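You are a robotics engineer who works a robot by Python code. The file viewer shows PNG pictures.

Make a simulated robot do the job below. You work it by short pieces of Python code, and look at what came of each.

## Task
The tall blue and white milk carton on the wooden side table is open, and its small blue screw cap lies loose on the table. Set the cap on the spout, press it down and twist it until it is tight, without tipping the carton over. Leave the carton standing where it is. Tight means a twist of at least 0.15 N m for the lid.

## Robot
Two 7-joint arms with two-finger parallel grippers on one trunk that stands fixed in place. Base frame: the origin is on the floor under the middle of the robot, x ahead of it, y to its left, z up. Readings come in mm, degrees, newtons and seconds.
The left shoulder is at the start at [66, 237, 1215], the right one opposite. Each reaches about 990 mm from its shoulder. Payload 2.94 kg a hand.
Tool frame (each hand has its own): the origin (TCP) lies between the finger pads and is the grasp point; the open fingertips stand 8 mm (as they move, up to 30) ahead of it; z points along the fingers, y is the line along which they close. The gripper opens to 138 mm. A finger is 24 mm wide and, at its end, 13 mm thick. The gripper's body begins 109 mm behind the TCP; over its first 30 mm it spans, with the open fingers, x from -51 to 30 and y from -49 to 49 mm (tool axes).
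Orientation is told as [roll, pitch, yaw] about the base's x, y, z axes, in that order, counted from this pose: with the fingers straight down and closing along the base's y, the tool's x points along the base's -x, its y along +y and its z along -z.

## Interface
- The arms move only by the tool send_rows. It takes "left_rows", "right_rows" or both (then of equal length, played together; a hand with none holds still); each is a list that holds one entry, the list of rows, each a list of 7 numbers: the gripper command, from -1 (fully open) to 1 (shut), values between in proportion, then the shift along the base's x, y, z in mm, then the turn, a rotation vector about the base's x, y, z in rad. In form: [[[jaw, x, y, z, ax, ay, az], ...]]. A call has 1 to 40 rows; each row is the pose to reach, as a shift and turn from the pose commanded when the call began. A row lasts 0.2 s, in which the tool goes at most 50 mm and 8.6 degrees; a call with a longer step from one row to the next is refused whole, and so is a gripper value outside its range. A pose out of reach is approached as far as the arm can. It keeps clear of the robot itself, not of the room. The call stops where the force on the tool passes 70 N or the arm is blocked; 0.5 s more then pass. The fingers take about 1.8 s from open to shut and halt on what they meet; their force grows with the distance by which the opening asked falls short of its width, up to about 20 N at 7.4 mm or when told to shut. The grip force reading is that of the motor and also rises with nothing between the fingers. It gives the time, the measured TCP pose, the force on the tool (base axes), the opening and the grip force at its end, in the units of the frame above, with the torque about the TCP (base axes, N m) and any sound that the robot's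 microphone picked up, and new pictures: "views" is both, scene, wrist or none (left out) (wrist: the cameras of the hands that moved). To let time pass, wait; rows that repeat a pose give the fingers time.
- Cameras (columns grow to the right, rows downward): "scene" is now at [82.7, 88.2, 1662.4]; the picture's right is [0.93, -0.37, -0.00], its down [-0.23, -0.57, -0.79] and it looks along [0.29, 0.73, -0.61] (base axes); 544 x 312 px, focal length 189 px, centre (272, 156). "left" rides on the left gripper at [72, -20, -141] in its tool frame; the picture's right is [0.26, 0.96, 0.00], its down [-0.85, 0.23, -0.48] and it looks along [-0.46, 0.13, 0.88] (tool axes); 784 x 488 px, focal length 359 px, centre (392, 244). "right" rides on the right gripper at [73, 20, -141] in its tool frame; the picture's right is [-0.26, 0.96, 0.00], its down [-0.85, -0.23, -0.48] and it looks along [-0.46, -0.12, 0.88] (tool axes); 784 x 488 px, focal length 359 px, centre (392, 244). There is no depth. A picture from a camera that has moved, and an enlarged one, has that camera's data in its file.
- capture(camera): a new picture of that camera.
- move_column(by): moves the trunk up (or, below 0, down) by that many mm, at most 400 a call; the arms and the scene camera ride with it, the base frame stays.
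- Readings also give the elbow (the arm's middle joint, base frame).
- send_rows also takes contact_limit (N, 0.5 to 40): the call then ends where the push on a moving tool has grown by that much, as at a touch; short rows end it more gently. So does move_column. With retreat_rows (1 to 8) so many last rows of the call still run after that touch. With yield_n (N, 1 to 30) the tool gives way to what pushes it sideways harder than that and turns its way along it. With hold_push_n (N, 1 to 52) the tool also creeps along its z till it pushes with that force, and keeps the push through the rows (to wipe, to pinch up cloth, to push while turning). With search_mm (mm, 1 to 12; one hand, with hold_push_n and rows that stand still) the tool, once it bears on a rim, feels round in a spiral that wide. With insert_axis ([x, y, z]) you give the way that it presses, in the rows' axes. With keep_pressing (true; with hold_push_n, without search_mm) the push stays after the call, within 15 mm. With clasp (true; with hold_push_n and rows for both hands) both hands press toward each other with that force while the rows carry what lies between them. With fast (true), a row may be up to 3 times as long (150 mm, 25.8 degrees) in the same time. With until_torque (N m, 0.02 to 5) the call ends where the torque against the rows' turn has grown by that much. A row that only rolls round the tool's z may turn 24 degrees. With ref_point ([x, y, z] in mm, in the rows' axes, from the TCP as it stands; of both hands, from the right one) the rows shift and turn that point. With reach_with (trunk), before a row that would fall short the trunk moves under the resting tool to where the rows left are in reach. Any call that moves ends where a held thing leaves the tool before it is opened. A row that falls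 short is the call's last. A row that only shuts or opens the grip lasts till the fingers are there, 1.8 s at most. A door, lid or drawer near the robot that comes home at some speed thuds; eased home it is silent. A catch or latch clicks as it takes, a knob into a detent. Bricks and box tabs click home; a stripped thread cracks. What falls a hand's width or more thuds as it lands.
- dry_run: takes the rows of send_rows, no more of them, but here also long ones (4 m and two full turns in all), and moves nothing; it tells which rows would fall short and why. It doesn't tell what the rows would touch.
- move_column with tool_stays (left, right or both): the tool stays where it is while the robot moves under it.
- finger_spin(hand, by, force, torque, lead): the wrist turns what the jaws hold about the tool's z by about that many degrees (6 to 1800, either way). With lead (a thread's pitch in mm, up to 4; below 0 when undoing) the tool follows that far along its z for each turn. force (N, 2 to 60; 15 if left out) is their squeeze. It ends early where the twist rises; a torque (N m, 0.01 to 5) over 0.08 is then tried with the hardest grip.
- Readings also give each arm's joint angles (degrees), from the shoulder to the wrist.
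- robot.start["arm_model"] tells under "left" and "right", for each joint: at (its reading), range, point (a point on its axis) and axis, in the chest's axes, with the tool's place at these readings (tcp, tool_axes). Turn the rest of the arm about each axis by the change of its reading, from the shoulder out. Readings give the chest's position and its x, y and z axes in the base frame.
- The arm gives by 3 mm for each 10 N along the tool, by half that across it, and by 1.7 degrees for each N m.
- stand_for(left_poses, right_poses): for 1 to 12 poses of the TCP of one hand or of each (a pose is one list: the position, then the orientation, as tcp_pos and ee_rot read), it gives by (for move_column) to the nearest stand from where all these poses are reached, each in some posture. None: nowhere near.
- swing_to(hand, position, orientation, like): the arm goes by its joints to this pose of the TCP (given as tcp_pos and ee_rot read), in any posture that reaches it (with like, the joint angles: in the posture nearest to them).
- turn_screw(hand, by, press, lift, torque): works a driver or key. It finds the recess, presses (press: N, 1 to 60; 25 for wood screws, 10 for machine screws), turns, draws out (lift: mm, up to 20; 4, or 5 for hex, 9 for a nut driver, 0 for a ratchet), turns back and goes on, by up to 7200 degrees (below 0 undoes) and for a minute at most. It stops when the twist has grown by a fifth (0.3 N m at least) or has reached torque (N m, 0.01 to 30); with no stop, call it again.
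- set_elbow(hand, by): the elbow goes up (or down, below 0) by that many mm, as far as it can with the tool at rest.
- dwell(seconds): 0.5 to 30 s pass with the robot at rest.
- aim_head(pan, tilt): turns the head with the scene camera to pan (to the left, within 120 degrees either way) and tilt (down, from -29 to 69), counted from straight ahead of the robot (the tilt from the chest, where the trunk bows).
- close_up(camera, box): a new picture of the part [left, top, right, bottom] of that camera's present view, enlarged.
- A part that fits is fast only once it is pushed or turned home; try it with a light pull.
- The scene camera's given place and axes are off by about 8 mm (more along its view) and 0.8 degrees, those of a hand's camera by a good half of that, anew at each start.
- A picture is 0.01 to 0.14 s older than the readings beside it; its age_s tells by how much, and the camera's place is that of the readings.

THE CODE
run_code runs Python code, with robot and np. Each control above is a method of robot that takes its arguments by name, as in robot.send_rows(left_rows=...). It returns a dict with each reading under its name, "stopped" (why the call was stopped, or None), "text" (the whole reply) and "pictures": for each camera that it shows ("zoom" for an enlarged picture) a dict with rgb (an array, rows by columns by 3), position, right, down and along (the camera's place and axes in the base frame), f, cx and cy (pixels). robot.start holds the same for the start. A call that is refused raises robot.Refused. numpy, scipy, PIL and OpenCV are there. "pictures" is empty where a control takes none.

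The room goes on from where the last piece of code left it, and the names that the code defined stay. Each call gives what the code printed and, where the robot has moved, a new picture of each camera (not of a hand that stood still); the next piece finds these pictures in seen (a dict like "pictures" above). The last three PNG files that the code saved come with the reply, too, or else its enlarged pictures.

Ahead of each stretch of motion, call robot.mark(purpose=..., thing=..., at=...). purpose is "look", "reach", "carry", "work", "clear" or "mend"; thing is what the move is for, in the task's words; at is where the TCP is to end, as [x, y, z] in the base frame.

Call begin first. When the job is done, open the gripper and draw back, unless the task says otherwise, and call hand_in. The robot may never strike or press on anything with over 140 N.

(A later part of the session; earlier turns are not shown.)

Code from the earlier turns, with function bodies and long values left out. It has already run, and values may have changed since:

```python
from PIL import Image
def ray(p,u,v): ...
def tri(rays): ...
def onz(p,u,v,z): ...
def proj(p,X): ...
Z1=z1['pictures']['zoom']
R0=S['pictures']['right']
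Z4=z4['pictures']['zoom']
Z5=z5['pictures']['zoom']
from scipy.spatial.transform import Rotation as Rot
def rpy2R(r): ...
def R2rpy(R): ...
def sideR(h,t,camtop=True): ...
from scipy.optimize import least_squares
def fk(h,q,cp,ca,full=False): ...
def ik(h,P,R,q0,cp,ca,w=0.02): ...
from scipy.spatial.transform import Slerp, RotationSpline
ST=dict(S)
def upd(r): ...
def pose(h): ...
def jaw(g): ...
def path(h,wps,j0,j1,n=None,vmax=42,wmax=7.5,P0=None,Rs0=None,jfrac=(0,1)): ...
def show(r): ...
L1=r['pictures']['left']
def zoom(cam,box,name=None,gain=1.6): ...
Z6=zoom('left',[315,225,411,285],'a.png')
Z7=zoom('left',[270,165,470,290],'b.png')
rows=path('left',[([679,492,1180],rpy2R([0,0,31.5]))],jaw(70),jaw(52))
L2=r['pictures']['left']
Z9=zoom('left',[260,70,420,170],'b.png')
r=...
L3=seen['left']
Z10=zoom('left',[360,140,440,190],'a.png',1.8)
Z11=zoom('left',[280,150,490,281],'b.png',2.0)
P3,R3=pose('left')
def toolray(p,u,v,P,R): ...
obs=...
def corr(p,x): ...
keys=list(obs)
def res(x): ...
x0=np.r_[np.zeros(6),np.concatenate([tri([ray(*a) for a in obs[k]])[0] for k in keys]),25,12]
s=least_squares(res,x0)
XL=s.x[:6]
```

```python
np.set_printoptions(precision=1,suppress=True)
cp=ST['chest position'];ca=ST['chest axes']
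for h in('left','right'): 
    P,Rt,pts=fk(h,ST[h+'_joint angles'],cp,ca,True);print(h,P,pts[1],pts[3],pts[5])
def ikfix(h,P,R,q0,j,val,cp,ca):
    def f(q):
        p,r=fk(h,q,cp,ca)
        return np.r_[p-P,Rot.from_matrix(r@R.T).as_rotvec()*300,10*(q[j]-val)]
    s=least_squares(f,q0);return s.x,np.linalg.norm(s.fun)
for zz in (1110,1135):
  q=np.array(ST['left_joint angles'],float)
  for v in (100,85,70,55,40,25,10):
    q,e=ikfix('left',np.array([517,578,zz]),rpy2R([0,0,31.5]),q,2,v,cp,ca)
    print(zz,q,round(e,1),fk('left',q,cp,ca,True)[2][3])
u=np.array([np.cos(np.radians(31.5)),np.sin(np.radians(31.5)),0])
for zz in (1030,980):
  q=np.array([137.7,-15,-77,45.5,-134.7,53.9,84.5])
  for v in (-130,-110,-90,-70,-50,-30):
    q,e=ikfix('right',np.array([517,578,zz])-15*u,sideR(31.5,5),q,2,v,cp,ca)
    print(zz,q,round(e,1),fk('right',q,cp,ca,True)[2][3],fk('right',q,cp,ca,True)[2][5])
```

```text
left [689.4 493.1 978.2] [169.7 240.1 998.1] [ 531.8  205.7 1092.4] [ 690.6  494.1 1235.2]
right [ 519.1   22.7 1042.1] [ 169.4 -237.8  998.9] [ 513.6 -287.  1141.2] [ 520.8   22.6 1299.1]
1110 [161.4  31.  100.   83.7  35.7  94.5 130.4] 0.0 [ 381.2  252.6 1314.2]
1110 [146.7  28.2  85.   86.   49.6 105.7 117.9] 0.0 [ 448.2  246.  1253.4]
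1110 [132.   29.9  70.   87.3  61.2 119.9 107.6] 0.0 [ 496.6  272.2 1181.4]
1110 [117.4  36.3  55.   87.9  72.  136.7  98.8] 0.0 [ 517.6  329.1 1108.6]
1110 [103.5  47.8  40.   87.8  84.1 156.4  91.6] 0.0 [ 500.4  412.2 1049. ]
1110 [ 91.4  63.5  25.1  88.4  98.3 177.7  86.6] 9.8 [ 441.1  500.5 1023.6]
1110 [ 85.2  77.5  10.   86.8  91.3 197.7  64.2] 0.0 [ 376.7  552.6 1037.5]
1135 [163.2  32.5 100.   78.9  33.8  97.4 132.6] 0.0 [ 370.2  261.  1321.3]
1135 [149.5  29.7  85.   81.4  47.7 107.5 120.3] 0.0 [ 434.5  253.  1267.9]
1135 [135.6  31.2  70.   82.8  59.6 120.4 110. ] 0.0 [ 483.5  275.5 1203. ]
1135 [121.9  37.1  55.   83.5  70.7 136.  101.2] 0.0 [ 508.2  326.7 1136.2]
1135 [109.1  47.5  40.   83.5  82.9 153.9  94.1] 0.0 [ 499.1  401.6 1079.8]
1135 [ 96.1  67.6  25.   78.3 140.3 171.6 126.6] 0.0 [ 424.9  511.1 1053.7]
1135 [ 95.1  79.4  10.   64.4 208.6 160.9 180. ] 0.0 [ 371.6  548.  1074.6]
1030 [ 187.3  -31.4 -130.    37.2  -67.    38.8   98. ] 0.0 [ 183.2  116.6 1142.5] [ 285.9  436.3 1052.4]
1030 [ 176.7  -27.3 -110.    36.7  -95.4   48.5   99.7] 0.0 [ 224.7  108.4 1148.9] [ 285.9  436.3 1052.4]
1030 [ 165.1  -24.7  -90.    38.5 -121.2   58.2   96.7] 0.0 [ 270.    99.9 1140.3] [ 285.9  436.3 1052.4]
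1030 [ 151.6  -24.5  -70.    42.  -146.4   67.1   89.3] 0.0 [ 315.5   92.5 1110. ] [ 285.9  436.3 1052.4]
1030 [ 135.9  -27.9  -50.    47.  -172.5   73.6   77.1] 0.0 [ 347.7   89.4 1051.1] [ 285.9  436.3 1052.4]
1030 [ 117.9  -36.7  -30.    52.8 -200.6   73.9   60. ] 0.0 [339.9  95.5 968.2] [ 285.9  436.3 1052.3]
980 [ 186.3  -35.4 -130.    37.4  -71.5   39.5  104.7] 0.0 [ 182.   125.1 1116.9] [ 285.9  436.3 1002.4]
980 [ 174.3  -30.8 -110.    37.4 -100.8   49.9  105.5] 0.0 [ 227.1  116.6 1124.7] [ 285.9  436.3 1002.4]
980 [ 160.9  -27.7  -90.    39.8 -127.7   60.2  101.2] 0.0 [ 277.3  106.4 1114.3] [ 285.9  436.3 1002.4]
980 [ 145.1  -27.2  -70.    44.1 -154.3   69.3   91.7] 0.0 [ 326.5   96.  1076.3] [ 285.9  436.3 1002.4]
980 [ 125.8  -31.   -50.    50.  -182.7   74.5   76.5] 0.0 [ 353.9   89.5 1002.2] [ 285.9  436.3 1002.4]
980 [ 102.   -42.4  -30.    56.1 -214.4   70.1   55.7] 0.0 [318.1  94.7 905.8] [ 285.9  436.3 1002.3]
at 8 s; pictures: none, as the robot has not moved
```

```python
rows=path('left',[([686,502.5,898],rpy2R([0,0,31.5]))],jaw(52),jaw(48),vmax=25)
robot.mark(purpose='reach',thing='small blue screw cap',at=[686,502,872])
r=upd(robot.send_rows(left_rows=[rows],views='both'));show(r)
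L4=r['pictures']['left'];P4,R4=pose('left')
Z13=zoom('left',[300,150,476,260],'a.png',2.0)
Z14=zoom('scene',[310,165,360,200],'b.png',1.6)
```

```text
clock: 12.9
left_tcp_pos: [687.3, 498.3, 901.8]
left_ee_rot: [0.3, 0.0, 30.7]
left_ft_force: [-0.8, -1.1, -0.4]
left_wrist_torque: [-0.01, -0.01, -0.04]
left_finger_gap: 48.3
left_grasp_force: 0.1
left_joint angles: [125.4, 11.6, 96.4, 96.6, 75.1, 99.5, 127.2]
left_elbow: [497.1, 167.4, 1110.9]
right_tcp_pos: [522.0, 21.4, 1038.5]
right_ee_rot: [0.0, 0.3, -0.1]
right_ft_force: [-1.0, 0.5, -0.5]
right_wrist_torque: [-0.01, -0.08, -0.04]
right_finger_gap: 137.8
right_grasp_force: 0.0
right_joint angles: [124.7, 39.8, -53.2, 90.3, -67.8, 115.1, -92.9]
right_elbow: [483.2, -290.4, 1157.3]
left joints allow a turn about the tool's z of: [330.0, -40.0]
trunk travel left (down, up): [-150.0, 584.0]
chest position: [150.9, -0.0, 981.0]
chest axes: [[0.9456, 0.0, -0.3253], [-0.0001, 1.0, -0.0004], [0.3253, 0.0004, 0.9456]]
head pan, tilt: [68.0, 37.9]
at 13 s; pictures: scene, left, a.png, b.png
```

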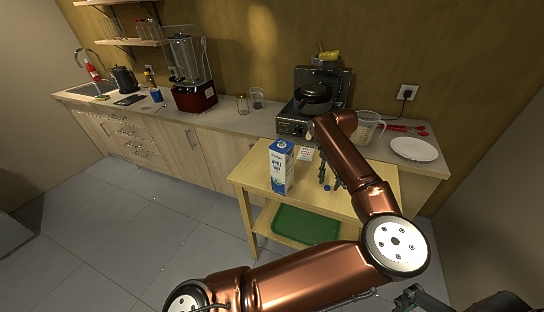

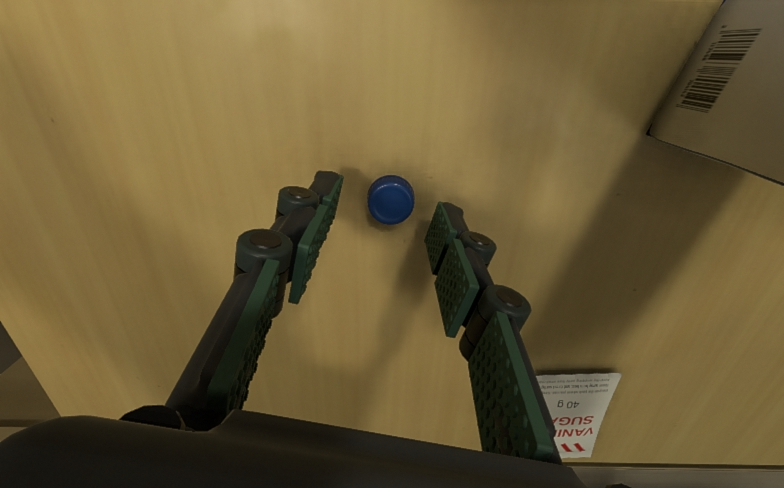

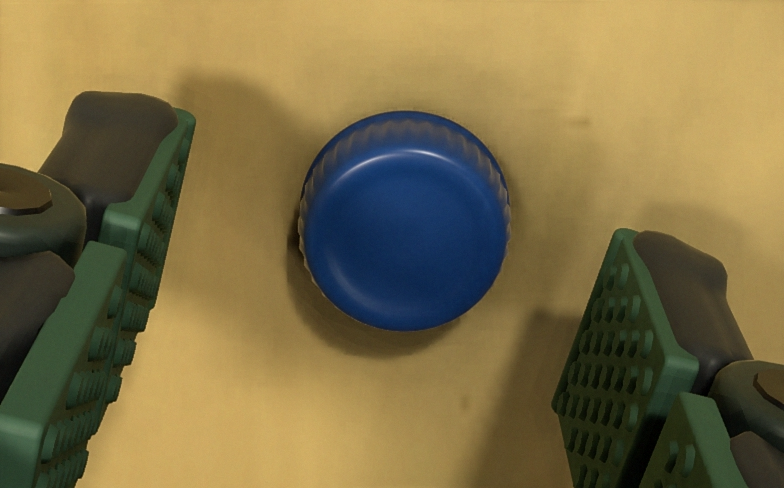

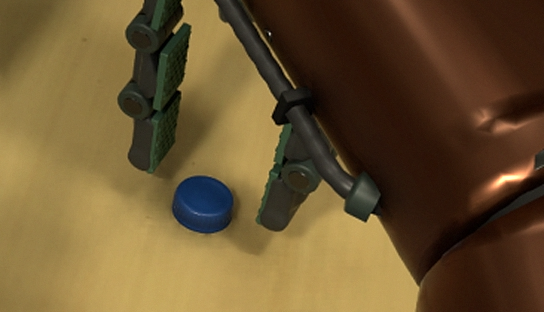

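```python
np.set_printoptions(precision=2,suppress=True)
obs['cap']=[(Z1,246.5,262),(Z9,639,285),(Z10,388,283),(Z13,405,237)]
obs['s1']=[(Z9,724,231),(Z10,681,96),(Z13,582,121)]
obs['s2']=[(Z9,670,387),(Z11,482,186),(Z13,465,403)]
obs['b4']=[(L2,503,98),(L3,589,118),(L4,648,134)]
keys=list(obs)
def res(x):
    out=[]
    for i,k in enumerate(keys):
        X=x[6+3*i:9+3*i]
        for p,u,v in obs[k]:
            out+=list((proj(corr(p,x),X)-[u,v])*358.8/p['f']/0.6)
    tz,tx,dy=x[-3:]
    for Zp,Pp,Rp,g,uvs in [(Z11,P3,R3,26.05,[(224,95),(604,197),(549,346)]),(Z13,P4,R4,24.15,[(195,117),(617,230),(552,407)])]:
      for uv,Xt in zip(uvs,[(tx,-g-dy,tz),(tx,g+dy,tz),(-tx,g+dy,tz)]):
        out+=list((proj(corr(Zp,x),Pp+Rp@np.array(Xt))-uv)*358.8/Zp['f']/1.0)
    return np.r_[out,x[:3]/3,x[3:6]/0.4,dy/1.0]
x0=np.r_[np.zeros(6),np.concatenate([tri([ray(*a) for a in obs[k]])[0] for k in keys]),25,12,0]
s=least_squares(res,x0);XL=s.x[:6];print(XL,s.x[-3:],np.sqrt(np.mean(s.fun**2)))
PT={}
for i,k in enumerate(keys):PT[k]=s.x[6+3*i:9+3*i];print(k,PT[k])
cov=np.linalg.inv(s.jac.T@s.jac);print(np.sqrt(np.diag(cov))[:6],np.sqrt(np.diag(cov))[-3:])
print('cap in tool',R4.T@(PT['cap']-P4))
# cap diameter
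Zc=corr(Z13,XL);a=onz(Zc,299,225,PT['cap'][2]-4);b=onz(Zc,511,222,PT['cap'][2]-4);print('d',np.linalg.norm(a-b))
# scene: fingertips relative to cap
for X in (PT['cap'],P4+R4@[12,24.15,25],P4+R4@[-12,24.15,25],P4+R4@[12,-24.15,25],P4+R4@[-12,-24.15,25]): print(proj(Z14,X))
```

```text
[ 4.79  0.18 -1.14 -0.05 -0.16 -0.71] [33.88 12.4   1.41] 1.4224234905786635
spout [ 515.95  575.98 1080.22]
c1 [ 505.82  531.3  1069.33]
c2 [ 470.64  586.17 1068.58]
c3 [ 525.29  621.05 1069.72]
c4 [ 560.57  565.22 1069.62]
cap [684.04 499.1  861.33]
t1 [804.4  238.07 848.84]
t2 [306.87 732.51 839.42]
b1 [506.72 531.4  849.6 ]
s1 [658.88 503.32 860.98]
s2 [696.04 523.4  856.92]
b4 [559.11 571.43 841.55]
[0.38 2.26 2.79 0.06 0.07 0.1 ] [5.44 0.42 0.68]
cap in tool [ 2.39  2.14 40.48]
d 26.49602212697126
[199.87 177.31]
[149.86 146.23]
[173.23 114.78]
[251.59 192.7 ]
[273.74 159.36]
at 13 s; pictures: none, as the robot has not moved
```

```python
d=R4@np.array([2.2,2.0,0]);d[2]=-19
rows=[[jaw(48+(38-48)*f)]+[d[0]*min(1,2*f),d[1]*min(1,2*f),d[2]*f]+[0,0,0] for f in (0.25,0.5,0.75,1.0)]
robot.mark(purpose='reach',thing='small blue screw cap',at=(P4+d).tolist())
r=upd(robot.send_rows(left_rows=[rows],contact_limit=4,views='both'));show(r)
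L5=r['pictures']['left'];P5,R5=pose('left')
Z15=zoom('left',[300,150,476,260],'a.png',2.0)
Z16=zoom('scene',[310,170,350,200],'b.png',1.8)
```

```text
clock: 14.7
left_tcp_pos: [683.1, 495.8, 897.8]
left_ee_rot: [0.8, -0.8, 30.8]
left_ft_force: [0.1, -0.5, 2.1]
left_wrist_torque: [0.0, -0.1, -0.01]
left_finger_gap: 40.6
left_grasp_force: 0.0
left_joint angles: [128.4, 8.7, 94.9, 108.8, 73.7, 97.4, 118.5]
left_elbow: [487.4, 143.2, 1133.4]
right_tcp_pos: [515.6, 21.4, 1050.5]
right_ee_rot: [0.8, 0.5, 1.0]
right_ft_force: [-0.1, 0.7, 1.0]
right_wrist_torque: [0.02, -0.03, 0.0]
right_finger_gap: 137.8
right_grasp_force: 0.1
right_joint angles: [128.6, 39.6, -50.9, 97.4, -63.0, 113.7, -84.0]
right_elbow: [465.7, -282.4, 1187.3]
left joints allow a turn about the tool's z of: [40.0, -30.0]
trunk travel left (down, up): [-149.0, 585.0]
chest position: [199.7, -0.6, 986.5]
chest axes: [[0.9296, -0.0001, -0.3686], [0.0002, 1.0, 0.0001], [0.3686, -0.0001, 0.9296]]
head pan, tilt: [68.0, 37.8]
stopped in row 4 (left hand): the force on the tool changed by as much as was asked; the commanded pose now lies on the row's line, as far along as the tool got
at 15 s; pictures: scene, right, left, a.png, b.png
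```

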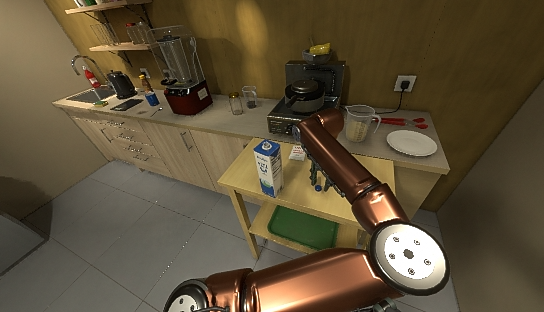

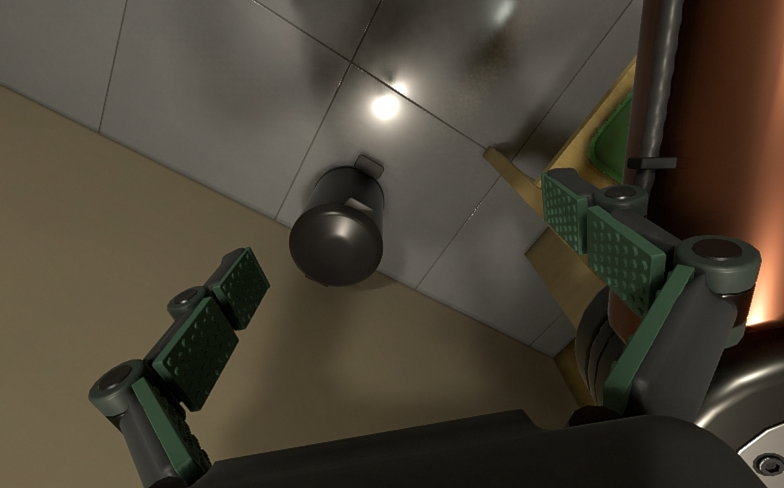

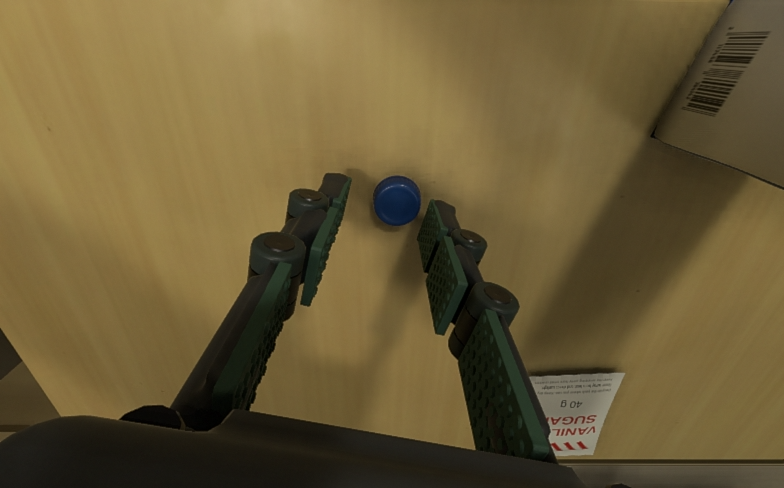

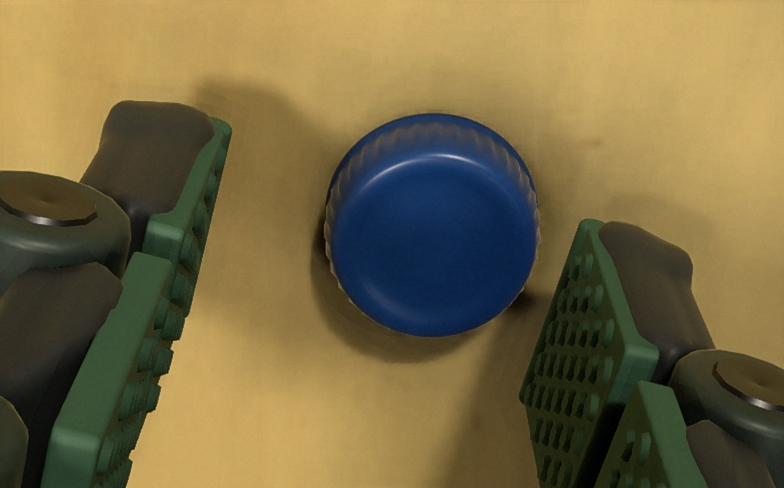

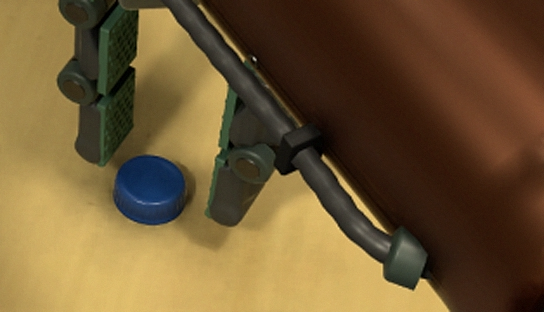

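```python
r=upd(robot.dwell(seconds=0.5));show(r)
for h in('left','right'): 
    P,Rt,pts=fk(h,ST[h+'_joint angles'],ST['chest position'],ST['chest axes'],True);print(h,P,R2rpy(Rt));print(np.array(pts))
print(robot.dry_run(left_rows=[[[0.4,0,0,-15,0,0,0]]])['text'])
print(robot.dry_run(right_rows=[[[-1,0,-60,0,0,0,0]]])['text'])
```

```text
clock: 15.2
left_tcp_pos: [672.2, 499.1, 893.5]
left_ee_rot: [0.3, -0.5, 31.3]
left_ft_force: [0.3, 0.0, 0.9]
left_mean force: [0.62, 0.08, -0.22]
left_wrist_torque: [-0.05, 0.07, 0.0]
left_finger_gap: 37.6
left_grasp_force: 0.1
left_joint angles: [127.1, 9.5, 95.2, 107.1, 74.3, 98.2, 119.8]
left_elbow: [490.3, 151.3, 1122.3]
right_tcp_pos: [507.1, 22.3, 1045.8]
right_ee_rot: [0.3, -0.1, 0.5]
right_ft_force: [0.9, 0.0, -0.8]
right_mean force: [0.39, 0.12, -0.14]
right_wrist_torque: [0.03, 0.03, -0.01]
right_finger_gap: 137.8
right_grasp_force: 0.1
right_joint angles: [128.4, 40.1, -52.5, 96.2, -63.6, 113.4, -85.8]
right_elbow: [471.2, -288.1, 1184.3]
trunk travel left (down, up): [-149.0, 585.0]
chest position: [181.1, -0.9, 983.4]
chest axes: [[0.9355, -0.0001, -0.3534], [0.0001, 1.0, -0.0002], [0.3534, 0.0001, 0.9355]]
head pan, tilt: [68.0, 37.9]
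left [671.1  497.8  894.21] [ 0.14 -0.53 31.34]
[[ 199.58  173.8   976.5 ]
 [ 227.74  237.38 1001.67]
 [ 331.86  203.16 1026.15]
 [ 582.95  153.14 1090.43]
 [ 610.35  261.97 1115.66]
 [ 669.39  495.99 1151.14]
 [ 669.79  496.4  1096.14]]
right [ 506.31   20.94 1047.21] [ 0.32 -0.15  0.49]
[[ 199.51 -176.1   976.47]
 [ 227.4  -239.63 1002.13]
 [ 329.59 -262.38 1042.97]
 [ 568.46 -287.18 1152.49]
 [ 588.81 -189.65 1209.99]
 [ 505.63   19.44 1304.24]
 [ 505.79   19.81 1249.24]]
every row is in reach
every row is in reach
at 15 s; pictures: scene, right, left
```

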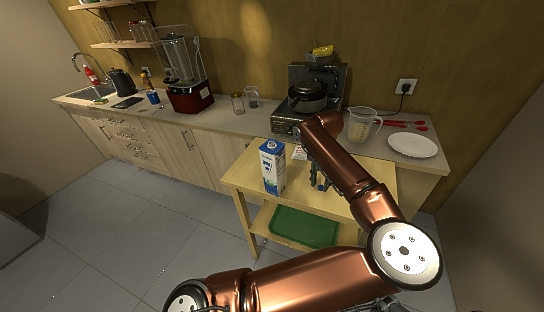

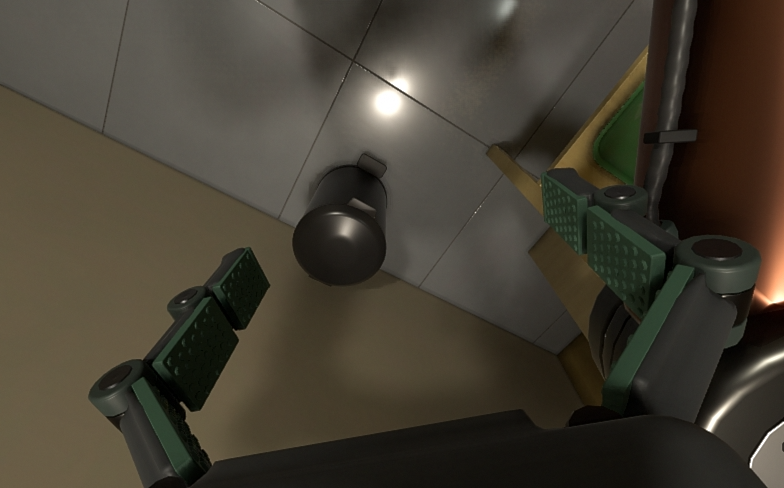

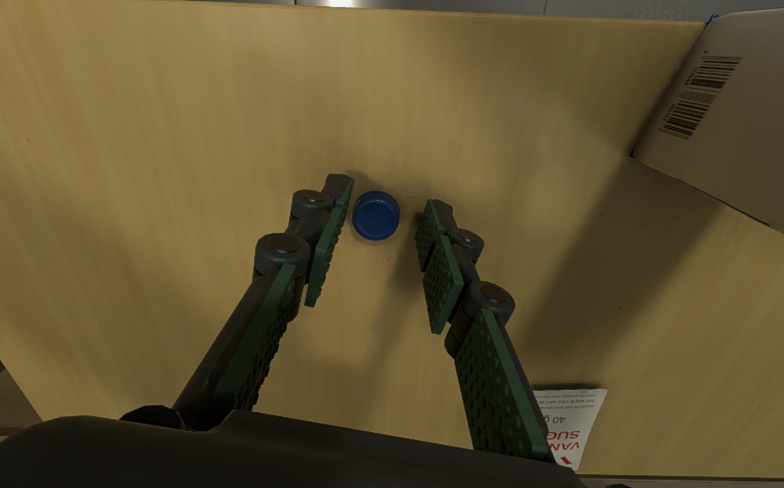

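```python
def brief(r):
    print(r.get('clock'),'stop',r['stopped'],'| L',r['left_tcp_pos'],r['left_ee_rot'],r.get('left_mean force',r['left_ft_force']),r['left_wrist_torque'],r['left_finger_gap'],'| R',r['right_tcp_pos'],r['right_ee_rot'],r.get('right_mean force',r['right_ft_force']),r['right_finger_gap'],'| chest',r['chest position'],r['left_elbow'])
for i in range(4):
    r=upd(robot.dwell(seconds=0.5));brief(r)
```

```text
15.7 stop None | L [673.3, 499.7, 892.8] [0.1, -0.4, 31.6] [0.14, -0.07, -0.43] [0.01, 0.07, -0.03] 37.6 | R [508.3, 21.7, 1046.2] [0.2, 0.2, 0.4] [0.71, -0.06, -0.16] 137.8 | chest [164.5, 1.8, 983.2] [496.4, 162.1, 1110.2]
16.2 stop None | L [676.1, 500.4, 892.6] [0.2, -0.5, 31.5] [0.78, 0.5, 0.48] [-0.04, 0.04, 0.07] 37.6 | R [511.3, 23.7, 1046.9] [0.3, 0.4, 0.5] [0.72, -0.44, 0.07] 137.8 | chest [150.9, -0.4, 983.5] [497.4, 163.9, 1103.0]
16.7 stop None | L [679.3, 499.9, 891.9] [0.6, -0.1, 32.3] [0.31, 0.04, -0.01] [-0.09, 0.01, 0.02] 37.6 | R [518.2, 23.6, 1047.2] [0.9, 0.6, 0.4] [0.63, 0.07, 0.11] 137.8 | chest [143.3, 0.0, 981.8] [498.7, 167.6, 1101.9]
17.2 stop None | L [687.9, 498.2, 891.6] [1.0, -0.2, 31.3] [-0.06, -0.31, -0.11] [-0.03, -0.01, 0.04] 37.6 | R [523.0, 21.8, 1046.5] [0.7, 1.0, 0.8] [0.0, 0.19, -0.29] 137.8 | chest [143.4, -0.4, 981.4] [498.1, 169.9, 1101.8]
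at 17 s; pictures: scene, right, left
```

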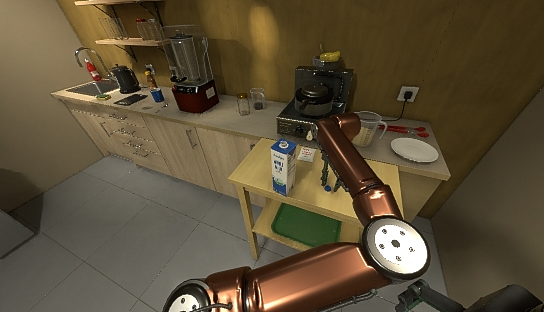

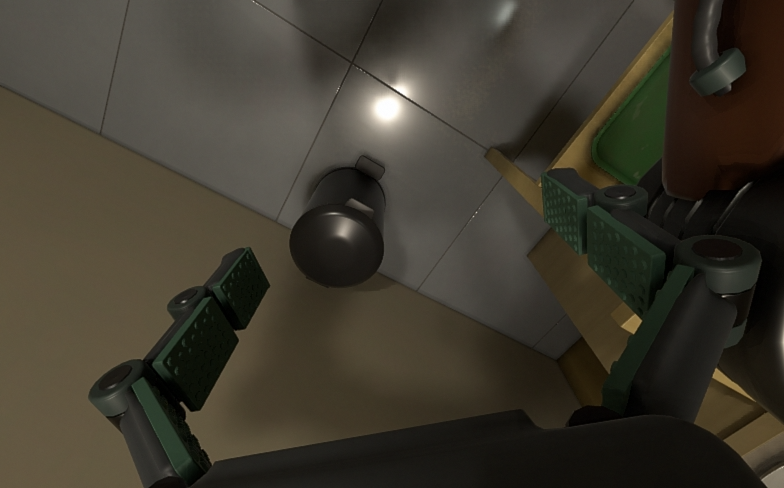

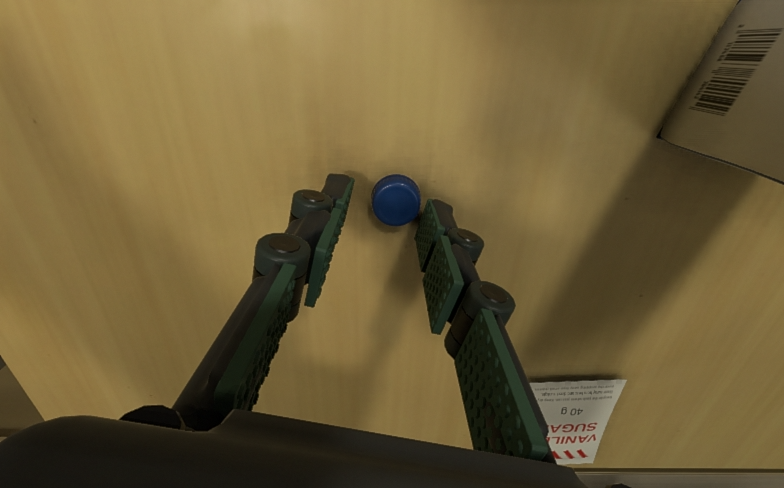

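```python
np.set_printoptions(precision=1,suppress=True)
cp=[125,0,979];ca=[[0.9542,0,-0.2993],[0,1,0],[0.2993,0,0.9542]]
qa=np.array(ST['right_joint angles'],float);print(qa,ST['left_joint angles'])
Cc=np.array([516,576,0.])
for back,zz,t,hd in [(20,1040,5,31.5),(25,1040,8,32.5),(25,1045,10,32.5),(30,1040,10,31.5),(90,1040,8,32.5),(90,1040,8,40)]:
    qb,e,er=ik('right',Cc+[0,0,zz]-back*u,sideR(hd,t),np.array([160,-15,-80,40,-130,60,95.]),cp,ca);print(back,zz,t,hd,qb,round(e,1),round(er,1))
for f in np.linspace(0,1,11):
    q=qa+(qb-qa)*f;P,Rt,pts=fk('right',q,cp,ca,True)
    print(round(f,1),P,'z',Rt[:,2].round(2).tolist(),'x',Rt[:,0].round(2).tolist(),'wrist',pts[5],'elb',pts[3])
```

```text
[124.7  39.8 -53.7  87.8 -67.5 115.  -95.9] [124.0, 11.0, 97.3, 95.8, 76.0, 98.5, 129.0]
20 1040 5 31.5 [ 159.7  -23.   -79.4   41.8 -132.9   63.7   93.5] 0.2 0.0
25 1040 8 32.5 [ 160.6  -21.2  -80.    43.1 -128.    62.4   91.6] 0.0 0.0
25 1045 10 32.5 [ 160.4  -20.8  -78.4   41.7 -126.    62.2   88.2] 0.0 0.0
30 1040 10 31.5 [ 160.8  -21.3  -78.5   42.  -126.    63.6   89.2] 0.0 0.0
90 1040 8 32.5 [ 165.3  -15.9  -78.8   58.6 -126.7   70.5  100. ] 0.0 0.0
90 1040 8 40 [ 162.8  -11.   -79.9   66.7 -130.4   64.7  102.2] 0.0 0.0
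0.0 [ 503.4   21.6 1050.9] z [0.0, 0.01, -1.0] x [-1.0, -0.01, -0.0] wrist [ 503.4   18.5 1307.9] elb [ 512.2 -289.7 1147.3]
0.1 [ 514.5   77.7 1045.9] z [0.13, 0.04, -0.99] x [-0.94, 0.32, -0.11] wrist [ 481.4   66.5 1300.5] elb [ 508.8 -251.2 1162.6]
0.2 [ 523.4  133.  1042.3] z [0.26, 0.08, -0.96] x [-0.78, 0.6, -0.16] wrist [ 456.2  112.8 1289.6] elb [ 500.9 -212.7 1177.1]
0.3 [ 529.6  187.3 1040.4] z [0.39, 0.12, -0.91] x [-0.56, 0.82, -0.13] wrist [ 428.6  156.8 1274.8] elb [ 488.4 -174.6 1190.1]
0.4 [ 532.5  240.5 1040.3] z [0.52, 0.17, -0.84] x [-0.33, 0.95, -0.01] wrist [ 399.6  197.8 1256.1] elb [ 471.9 -137.4 1201.2]
0.5 [ 531.3  292.6 1041.7] z [0.63, 0.22, -0.75] x [-0.13, 0.97, 0.18] wrist [ 370.   235.3 1233.5] elb [ 451.7 -101.4 1209.7]
0.6 [ 525.   343.5 1044.1] z [0.72, 0.29, -0.63] x [0.0, 0.91, 0.41] wrist [ 340.8  269.2 1207.3] elb [ 428.2  -67.  1215.3]
0.7 [ 513.1  393.  1046.7] z [0.78, 0.37, -0.51] x [0.06, 0.76, 0.64] wrist [ 313.   299.1 1177.9] elb [ 402.1  -34.6 1217.6]
0.8 [ 494.8  440.8 1047.9] z [0.81, 0.45, -0.38] x [0.08, 0.56, 0.83] wrist [ 287.2  325.  1145.7] elb [ 374.    -4.5 1216.3]
0.9 [ 470.1  486.4 1046.3] z [0.8, 0.54, -0.25] x [0.08, 0.32, 0.94] wrist [ 264.2  347.  1111.5] elb [ 344.5   23.2 1211.2]
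1.0 [ 439.3  529.  1040. ] z [0.76, 0.64, -0.14] x [0.11, 0.09, 0.99] wrist [ 244.3  365.3 1075.8] elb [ 314.4   48.1 1202.3]
at 17 s; pictures: none, as the robot has not moved
```

```python
def sim(h,wps,q0,P0,Rs0,n=8,pr=True):
    q=np.array(q0,float);Pa,Ra=P0,Rs0
    for Pb,Rb in wps:
        sl=Slerp([0,1],Rot.from_matrix([Ra,Rb]))
        for f in np.linspace(0,1,n+1)[1:]:
            q,e,er=ik(h,Pa+(np.array(Pb)-Pa)*f,sl(f).as_matrix(),q,cp,ca)
            if pr and (round(f*n)%2==0): pts=fk(h,q,cp,ca,True)[2];print(q,round(e,1),round(er,1),'elb',pts[3],'wr',pts[5])
        Pa,Ra=np.array(Pb,float),Rb
        print('--')
    return q
W1=([560,-30,985],sideR(80,15));W2=([470,330,1000],sideR(60,10));W3=(Cc+[0,0,1040]-100*u,sideR(36,8));W4=(Cc+[0,0,1040]-25*u,sideR(32,8))
sim('right',[W1,W2,W3,W4],qa,*pose('right'))
rows=path('right',[W1],-1,-1);print(len(rows));print(robot.dry_run(right_rows=[rows])['text'])
```

```text
[112.1  48.  -49.3  88.8 -60.7 102.9 -82.3] 0.0 0.0 elb [ 516.  -360.9 1084.2] wr [ 580.7  -73.6 1269.7]
[ 97.2  57.5 -42.9  97.6 -55.2  85.4 -67.2] 0.0 0.0 elb [ 489.5 -439.6 1019.8] wr [ 595.9 -166.3 1207.6]
[ 79.3  66.6 -35.7 109.3 -52.3  63.1 -53.4] 0.0 0.0 elb [ 433.  -510.8  962.2] wr [ 571.7 -238.4 1129.4]
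[ 61.3  74.7 -30.4 122.1 -53.1  35.8 -38.1] 0.0 0.0 elb [ 361.8 -562.8  932. ] wr [ 516.8 -274.5 1051.5]
--
[ 80.6  68.7 -44.  127.5 -87.2  27.2   3.4] 0.0 0.0 elb [ 428.  -516.2  970.6] wr [ 472.7 -181.1 1049.8]
[  86.8   48.   -40.   130.8 -122.5   47.4   38.4] 0.0 0.0 elb [ 505.1 -407.8  939.9] wr [ 429.   -85.8 1048.1]
[  93.2   28.6  -43.7  128.5 -141.7   64.3   51.4] 0.0 0.0 elb [ 540.8 -280.   931.7] wr [ 385.9   11.6 1046.3]
[  99.4   12.1  -48.5  120.  -155.5   74.4   58. ] 0.0 0.0 elb [ 535.6 -163.2  939.4] wr [ 343.5  110.8 1044.6]
--
[ 104.6    2.5  -49.9  112.4 -162.5   81.7   61.7] 0.0 0.0 elb [516.3 -95.4 956.7] wr [ 311.2  173.4 1052.4]
[ 115.9   -3.7  -53.6  101.6 -164.    85.3   71. ] 0.0 0.0 elb [ 489.5  -40.5 1013.1] wr [ 280.5  238.2 1060.2]
[ 125.7  -11.3  -54.6   87.7 -164.    86.9   76.6] 0.0 0.0 elb [ 445.1   12.2 1051.3] wr [ 251.6  305.2 1067.9]
[ 135.3  -20.1  -52.7   70.  -164.    86.2   78.9] 0.0 0.0 elb [ 385.    61.2 1072.8] wr [ 224.8  374.1 1075.7]
--
[ 136.1  -21.   -52.7   65.4 -164.    83.7   78.5] 0.0 0.0 elb [ 379.    65.4 1073.3] wr [ 238.2  387.5 1075.7]
[ 137.   -22.2  -52.5   60.3 -164.    81.    78.1] 0.0 0.0 elb [ 371.4   70.4 1073.7] wr [ 251.7  401.  1075.7]
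[ 139.8  -23.   -53.9   54.2 -161.6   77.4   78.9] 0.0 0.0 elb [ 359.6   76.1 1081.5] wr [ 265.3  414.5 1075.7]
[ 148.1  -23.   -62.2   45.6 -150.    70.8   83.5] 0.0 0.0 elb [ 333.2   83.6 1108.4] wr [ 278.9  428.  1075.7]
--
16
every row is in reach
at 17 s; pictures: scene
```

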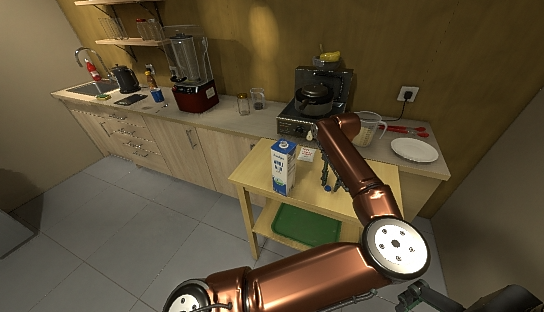

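```python
wa=onz(R0,0,55,0);wb=onz(R0,548,322,0);print(wa,wb)
nw=np.cross(wb-wa,[0,0,1]);nw/=np.linalg.norm(nw)
dist=[abs((np.array(p)-wa)@nw) for p in ([360,-560,0],[490,-440,0],[596,-166,0])];print('wall distance',dist)
if min(dist)>200:
    rr=path('right',[W1],-1,jaw(100));n=len(rr)
    lr=[[jaw(46),0,0,10*min(1,(i+1)/2),0,0,0] for i in range(n)]
    print(robot.dry_run(left_rows=[lr],right_rows=[rr])['text'])
    robot.mark(purpose='reach',thing='milk carton',at=W1[0])
    r=upd(robot.send_rows(left_rows=[lr],right_rows=[rr]));show(r)
    r=upd(robot.dwell(seconds=0.5));brief(r)
```

```text
[  102.5 -1254.      0. ] [1789.7  479.7    0. ]
wall distance [np.float64(299.48791111045375), np.float64(290.0195436150772), np.float64(405.1576685836183)]
every row is in reach
clock: 21.1
left_tcp_pos: [703.8, 499.0, 890.9]
left_ee_rot: [1.5, 0.9, 31.2]
left_ft_force: [-0.9, 0.0, 0.1]
left_wrist_torque: [-0.03, -0.1, -0.05]
left_finger_gap: 45.6
left_grasp_force: 0.0
left_joint angles: [121.7, 13.4, 97.3, 86.8, 76.9, 100.2, 134.8]
left_elbow: [508.0, 187.6, 1089.7]
right_tcp_pos: [576.8, -29.8, 978.7]
right_ee_rot: [-3.9, 74.4, -103.8]
right_ft_force: [-0.2, 1.5, 0.1]
right_wrist_torque: [-0.01, -0.03, -0.02]
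right_finger_gap: 99.4
right_grasp_force: 0.0
right_joint angles: [71.3, 81.6, -47.6, 122.3, -37.3, 28.3, -52.8]
right_elbow: [332.3, -569.2, 987.0]
left joints allow a turn about the tool's z of: [330.0, -30.0]
right joints allow a turn about the tool's z of: [310.0, -150.0]
trunk travel left (down, up): [-149.0, 585.0]
chest position: [127.3, 0.0, 979.8]
chest axes: [[0.9532, 0.0001, -0.3023], [-0.0002, 1.0, -0.0002], [0.3023, 0.0002, 0.9532]]
head pan, tilt: [68.0, 37.9]
21.6 stop None | L [729.9, 483.5, 900.7] [2.7, 0.2, 26.8] [-1.1, -0.17, 0.17] [0.06, 0.01, 0.0] 45.6 | R [589.0, -34.5, 978.7] [-2.5, 74.1, -104.6] [-0.86, 0.27, 0.43] 99.4 | chest [173.8, 0.2, 980.0] [495.1, 161.9, 1111.3]
at 22 s; pictures: scene, right, left
```

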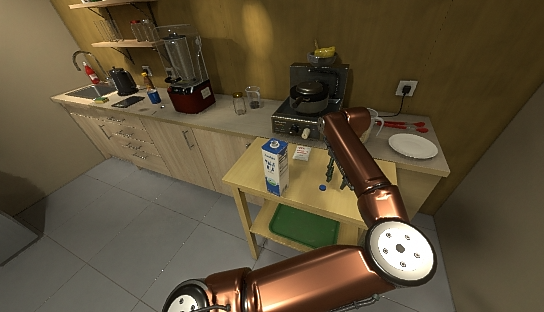

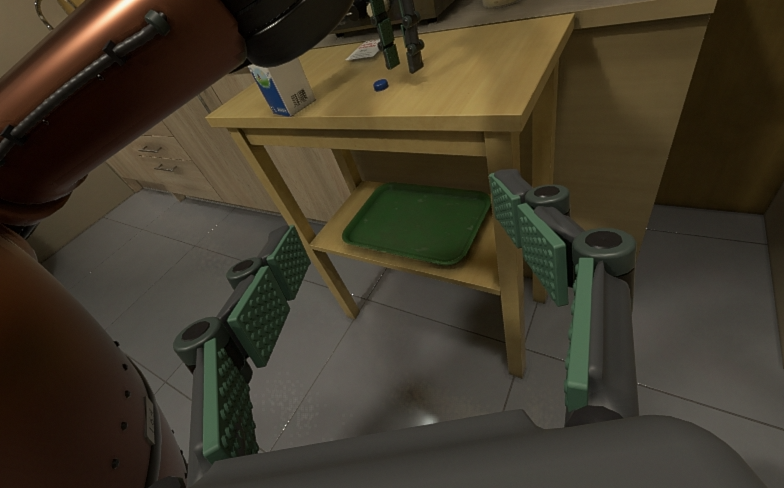

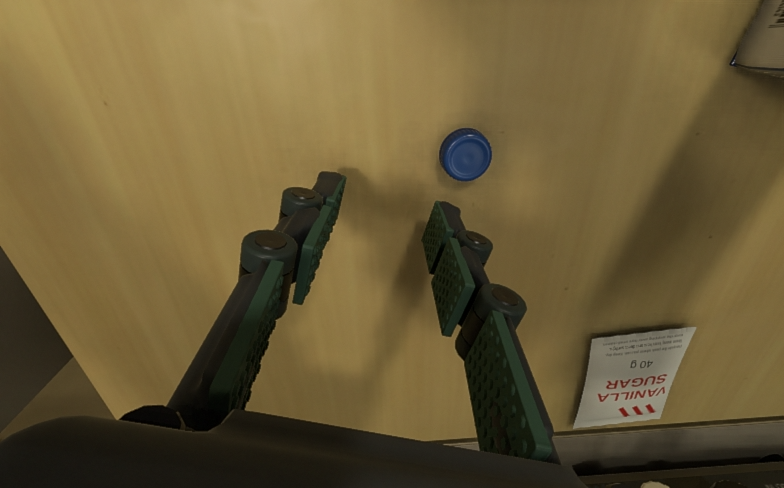

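```python
def chest(dz):
    f=-dz/200;a=np.radians(4.9+12.5*f)
    return [31.3+92.3*f,0,1178.4+dz],[[np.cos(a),0,-np.sin(a)],[0,1,0],[np.sin(a),0,np.cos(a)]]
for dz in (0,-50,-100,-125,-150):
    c,a=chest(dz);out=[]
    for back,zz,t,hd in [(20,1045,10,31.5),(30,1045,10,31.5),(30,1045,15,31.5),(30,1045,20,31.5),(30,1045,15,35),(35,1050,20,35),(35,1050,20,40)]:
        qb,e,er=ik('right',Cc+[0,0,zz]-back*u,sideR(hd,t),np.array([140,-15,-80,40,-130,60,95.]),c,a,w=0.005);out.append((round(float(e),1),round(float(qb[1]),1)))
    print(dz,out)
for back,zz,t,hd in [(20,1045,10,31.5),(30,1045,10,31.5),(30,1045,15,31.5),(30,1045,20,31.5),(30,1045,15,35),(35,1050,20,35)]:
    print(back,zz,t,hd,robot.stand_for(right_poses=[list(Cc+[0,0,zz]-back*u)+R2rpy(sideR(hd,t)).tolist()])['by'])
```

```text
0 [(36.9, -23.0), (33.7, -23.0), (31.7, -23.0), (30.4, -23.0), (23.8, -23.0), (20.1, -23.0), (9.2, -23.0)]
-50 [(25.1, -23.0), (22.1, -23.0), (20.0, -23.0), (18.8, -23.0), (11.9, -23.0), (8.3, -23.0), (0.0, -22.1)]
-100 [(14.4, -23.0), (11.4, -23.0), (9.4, -23.0), (8.7, -23.0), (1.2, -23.0), (0.0, -22.4), (0.0, -18.8)]
-125 [(9.5, -23.0), (6.5, -23.0), (4.8, -23.0), (4.4, -23.0), (0.0, -21.8), (0.0, -21.0), (0.0, -17.4)]
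-150 [(5.1, -23.0), (2.0, -23.0), (0.7, -23.0), (0.8, -23.0), (0.0, -20.4), (0.0, -19.9), (0.0, -16.3)]
20 1045 10 31.5 None
30 1045 10 31.5 None
30 1045 15 31.5 None
30 1045 20 31.5 None
30 1045 15 35 0.0
35 1050 20 35 0.0
at 22 s; pictures: scene
```

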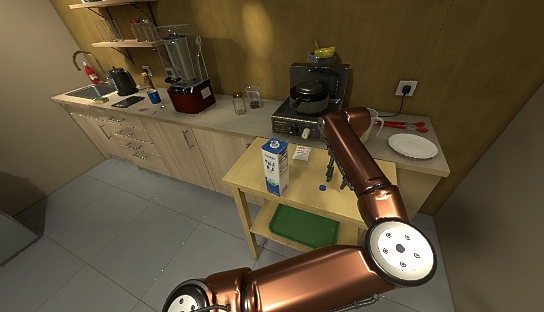

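```python
robot.mark(purpose='mend',thing='trunk sway over the cap',at=[686,499,1000])
r=upd(robot.move_column(by=100));show(r)
for i in range(4):
    r=upd(robot.dwell(seconds=0.5));brief(r)
```

```text
clock: 23.5
left_tcp_pos: [708.9, 499.0, 988.3]
left_ee_rot: [1.8, 1.2, 31.3]
left_ft_force: [-0.8, -0.1, -0.1]
left_wrist_torque: [0.03, -0.09, -0.03]
left_finger_gap: 45.6
left_grasp_force: 0.0
left_joint angles: [109.4, 14.5, 91.7, 76.7, 85.0, 106.4, 140.9]
left_elbow: [476.7, 215.5, 1160.5]
right_tcp_pos: [581.7, -27.8, 1077.2]
right_ee_rot: [-4.6, 74.8, -104.3]
right_ft_force: [-0.8, -0.3, 0.4]
right_wrist_torque: [0.01, 0.01, 0.0]
right_finger_gap: 99.4
right_grasp_force: 0.1
right_joint angles: [58.9, 66.7, -33.4, 112.5, -53.7, 41.1, -41.4]
right_elbow: [328.7, -542.5, 1020.6]
trunk travel left (down, up): [-249.0, 485.0]
chest position: [95.1, 1.0, 1079.6]
chest axes: [[0.9799, 0.0001, -0.1996], [-0.0001, 1.0, 0.0], [0.1996, 0.0, 0.9799]]
head pan, tilt: [68.0, 37.9]
the left hand was carried 26.0 mm aside
the right hand was carried 10.0 mm aside
24.0 stop None | L [729.5, 473.3, 998.5] [3.2, 0.8, 27.3] [-1.07, -0.49, 0.24] [0.08, -0.17, 0.01] 45.6 | R [593.6, -41.5, 1079.4] [-5.4, 74.6, -108.1] [-0.44, -0.1, 0.4] 99.4 | chest [136.3, -0.3, 1081.5] [468.0, 181.5, 1164.6]
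24.5 stop None | L [673.5, 498.6, 1008.9] [0.4, -1.3, 31.3] [-0.57, 0.1, -0.28] [-0.01, 0.01, 0.01] 45.6 | R [539.1, -27.9, 1090.4] [3.2, 74.7, -96.3] [-0.77, 0.3, -0.22] 99.4 | chest [115.0, -0.5, 1082.1] [467.4, 184.7, 1171.7]
25.1 stop None | L [660.7, 509.2, 1010.0] [-0.3, -1.2, 34.2] [0.63, 0.54, 0.07] [0.02, 0.44, 0.05] 45.6 | R [540.5, -26.4, 1091.1] [3.4, 74.8, -95.9] [0.49, -0.15, 0.2] 99.4 | chest [57.3, 0.7, 1077.3] [473.8, 215.9, 1160.9]
25.6 stop None | L [708.9, 493.6, 995.2] [1.7, 0.3, 29.7] [0.13, -0.11, -0.49] [-0.07, -0.09, -0.04] 45.6 | R [572.8, -26.7, 1080.4] [-3.5, 74.6, -103.3] [0.31, -0.1, 0.05] 99.4 | chest [111.4, -0.9, 1080.2] [474.3, 201.5, 1163.0]
at 26 s; pictures: scene, right, left
```

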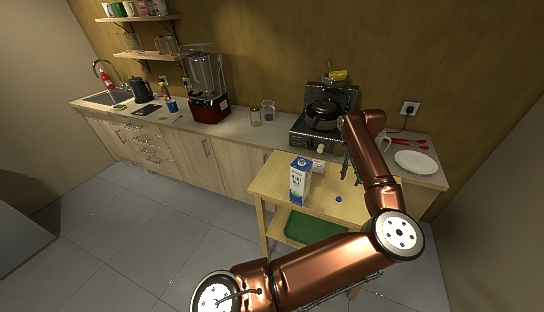

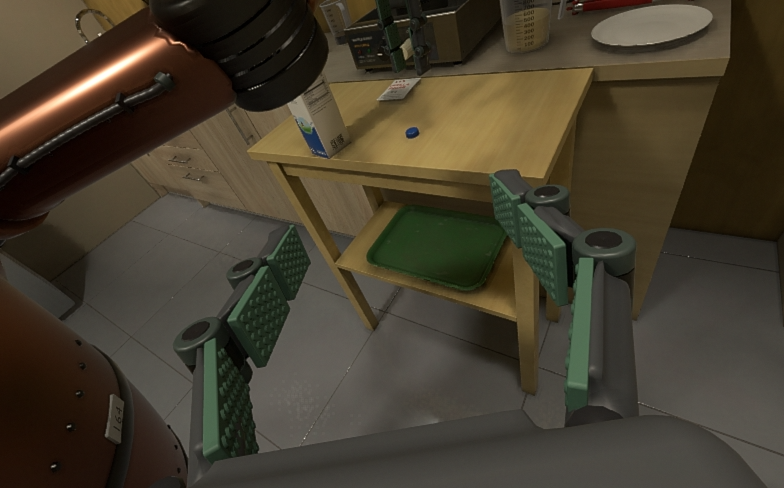

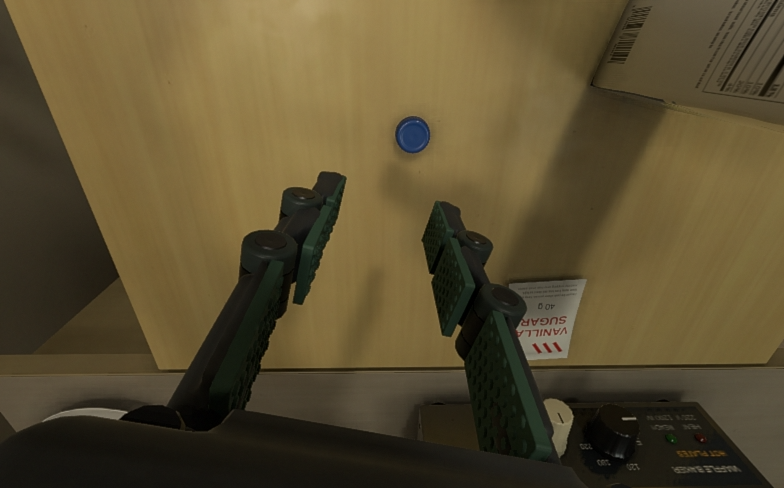

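```python
def brief2(r):
    A=np.array(r['chest axes'])
    print(r.get('clock'),r['stopped'],'| L',r['left_tcp_pos'],r['left_ee_rot'],'| R',r['right_tcp_pos'],'| chest',r['chest position'],'pitch %.2f yaw %.2f roll %.2f'%(np.degrees(np.arcsin(-A[0,2])),np.degrees(np.arctan2(A[0,1],A[0,0])),np.degrees(np.arcsin(A[1,2]))),r['left_joint angles'],r['right_joint angles'])
brief2(r)
robot.mark(purpose='mend',thing='trunk sway over the cap',at=[686,499,1100])
r=upd(robot.move_column(by=100));brief2(r);print(r['text'][-200:])
for i in range(4):
    r=upd(robot.dwell(seconds=0.5));brief2(r)
```

```text
25.6 None | L [708.9, 493.6, 995.2] [1.7, 0.3, 29.7] | R [572.8, -26.7, 1080.4] | chest [111.4, -0.9, 1080.2] pitch 12.33 yaw 0.02 roll 0.01 [110.7, 12.1, 90.6, 82.9, 84.6, 106.4, 135.9] [58.2, 69.1, -32.0, 116.9, -54.8, 39.4, -38.8]
27.6 None | L [689.6, 497.4, 1098.9] [0.9, -0.5, 30.9] | R [559.3, -29.3, 1183.2] | chest [34.0, 0.7, 1177.2] pitch 5.08 yaw 0.01 roll -0.02 [103.4, 17.0, 92.5, 64.9, 88.7, 105.7, 148.9] [54.4, 57.3, -29.6, 104.1, -59.6, 49.0, -41.2]
chest axes: [[0.9961, 0.0001, -0.0885], [-0.0001, 1.0, -0.0003], [0.0885, 0.0003, 0.9961]]
head pan, tilt: [68.0, 37.9]
the left hand was carried 21.0 mm aside
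the right hand was carried 13.0 mm aside
28.1 None | L [683.3, 497.4, 1107.1] [0.7, -1.0, 30.9] | R [551.3, -30.8, 1188.9] | chest [29.0, -0.3, 1179.4] pitch 4.73 yaw 0.00 roll 0.02 [103.6, 17.0, 92.3, 65.2, 88.6, 105.8, 148.7] [54.3, 57.5, -29.4, 104.5, -59.5, 48.9, -41.1]
28.6 None | L [687.2, 497.3, 1104.1] [0.9, -0.8, 30.9] | R [555.4, -29.9, 1186.2] | chest [29.0, -0.0, 1177.9] pitch 4.84 yaw 0.00 roll 0.01 [103.4, 17.4, 92.5, 64.3, 88.7, 105.7, 149.3] [54.6, 57.4, -29.7, 103.9, -59.4, 49.4, -41.0]
29.1 None | L [688.2, 497.3, 1103.3] [0.7, -0.7, 30.9] | R [556.9, -29.0, 1185.9] | chest [30.3, -0.4, 1177.8] pitch 4.92 yaw 0.00 roll 0.00 [103.4, 17.3, 92.5, 64.4, 88.7, 105.7, 149.2] [54.6, 57.4, -29.7, 104.0, -59.5, 49.3, -40.9]
29.6 None | L [688.7, 497.2, 1102.9] [0.8, -0.7, 30.9] | R [557.8, -28.7, 1184.7] | chest [30.8, -0.4, 1177.7] pitch 4.95 yaw 0.00 roll 0.00 [103.4, 17.3, 92.5, 64.5, 88.7, 105.7, 149.1] [54.7, 57.4, -29.7, 103.9, -59.5, 49.3, -40.9]
at 30 s; pictures: scene, right, left
```

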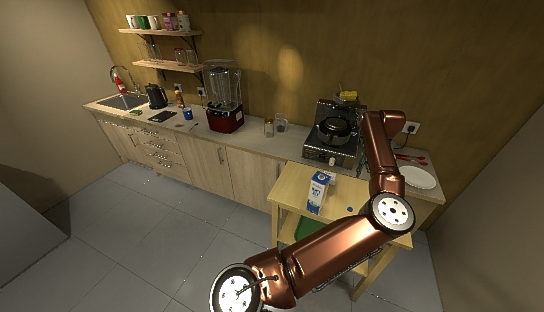

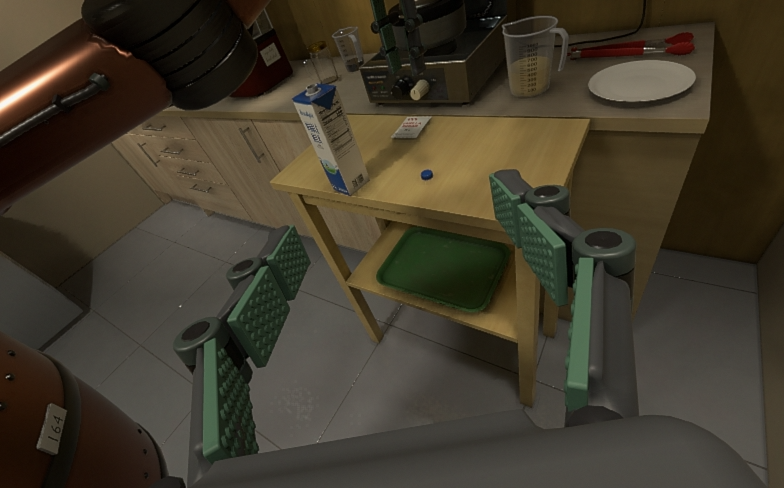

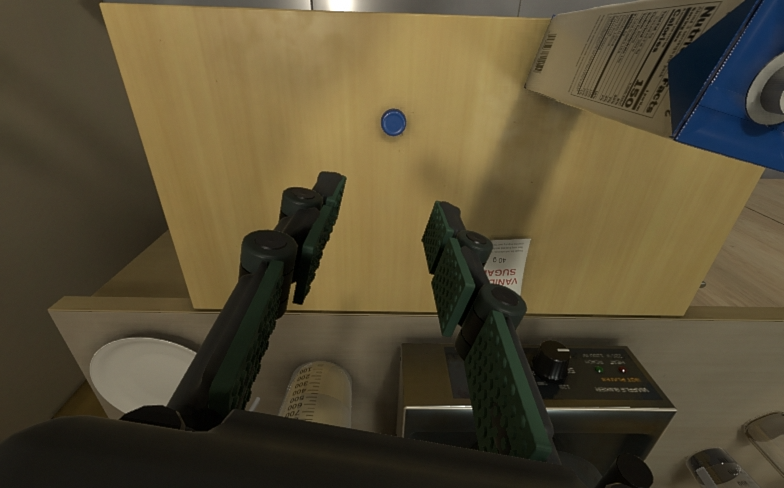

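```python
np.set_printoptions(precision=2,suppress=True)
L6=robot.capture(camera='left')['pictures']['left'];P6,R6=pose('left')
Z17=zoom('left',[354,97,434,147],'a.png',1.8)
Z18=zoom('right',[280,70,470,200],'b.png',1.8)
Z19=zoom('left',[280,150,490,281],'c.png',2.0)
print(L6['position'],Z17['position'])
```

```text
[ 634.9  439.3 1243.4] [ 634.9  439.3 1243.4]
at 30 s; pictures: a.png, b.png, c.png
```

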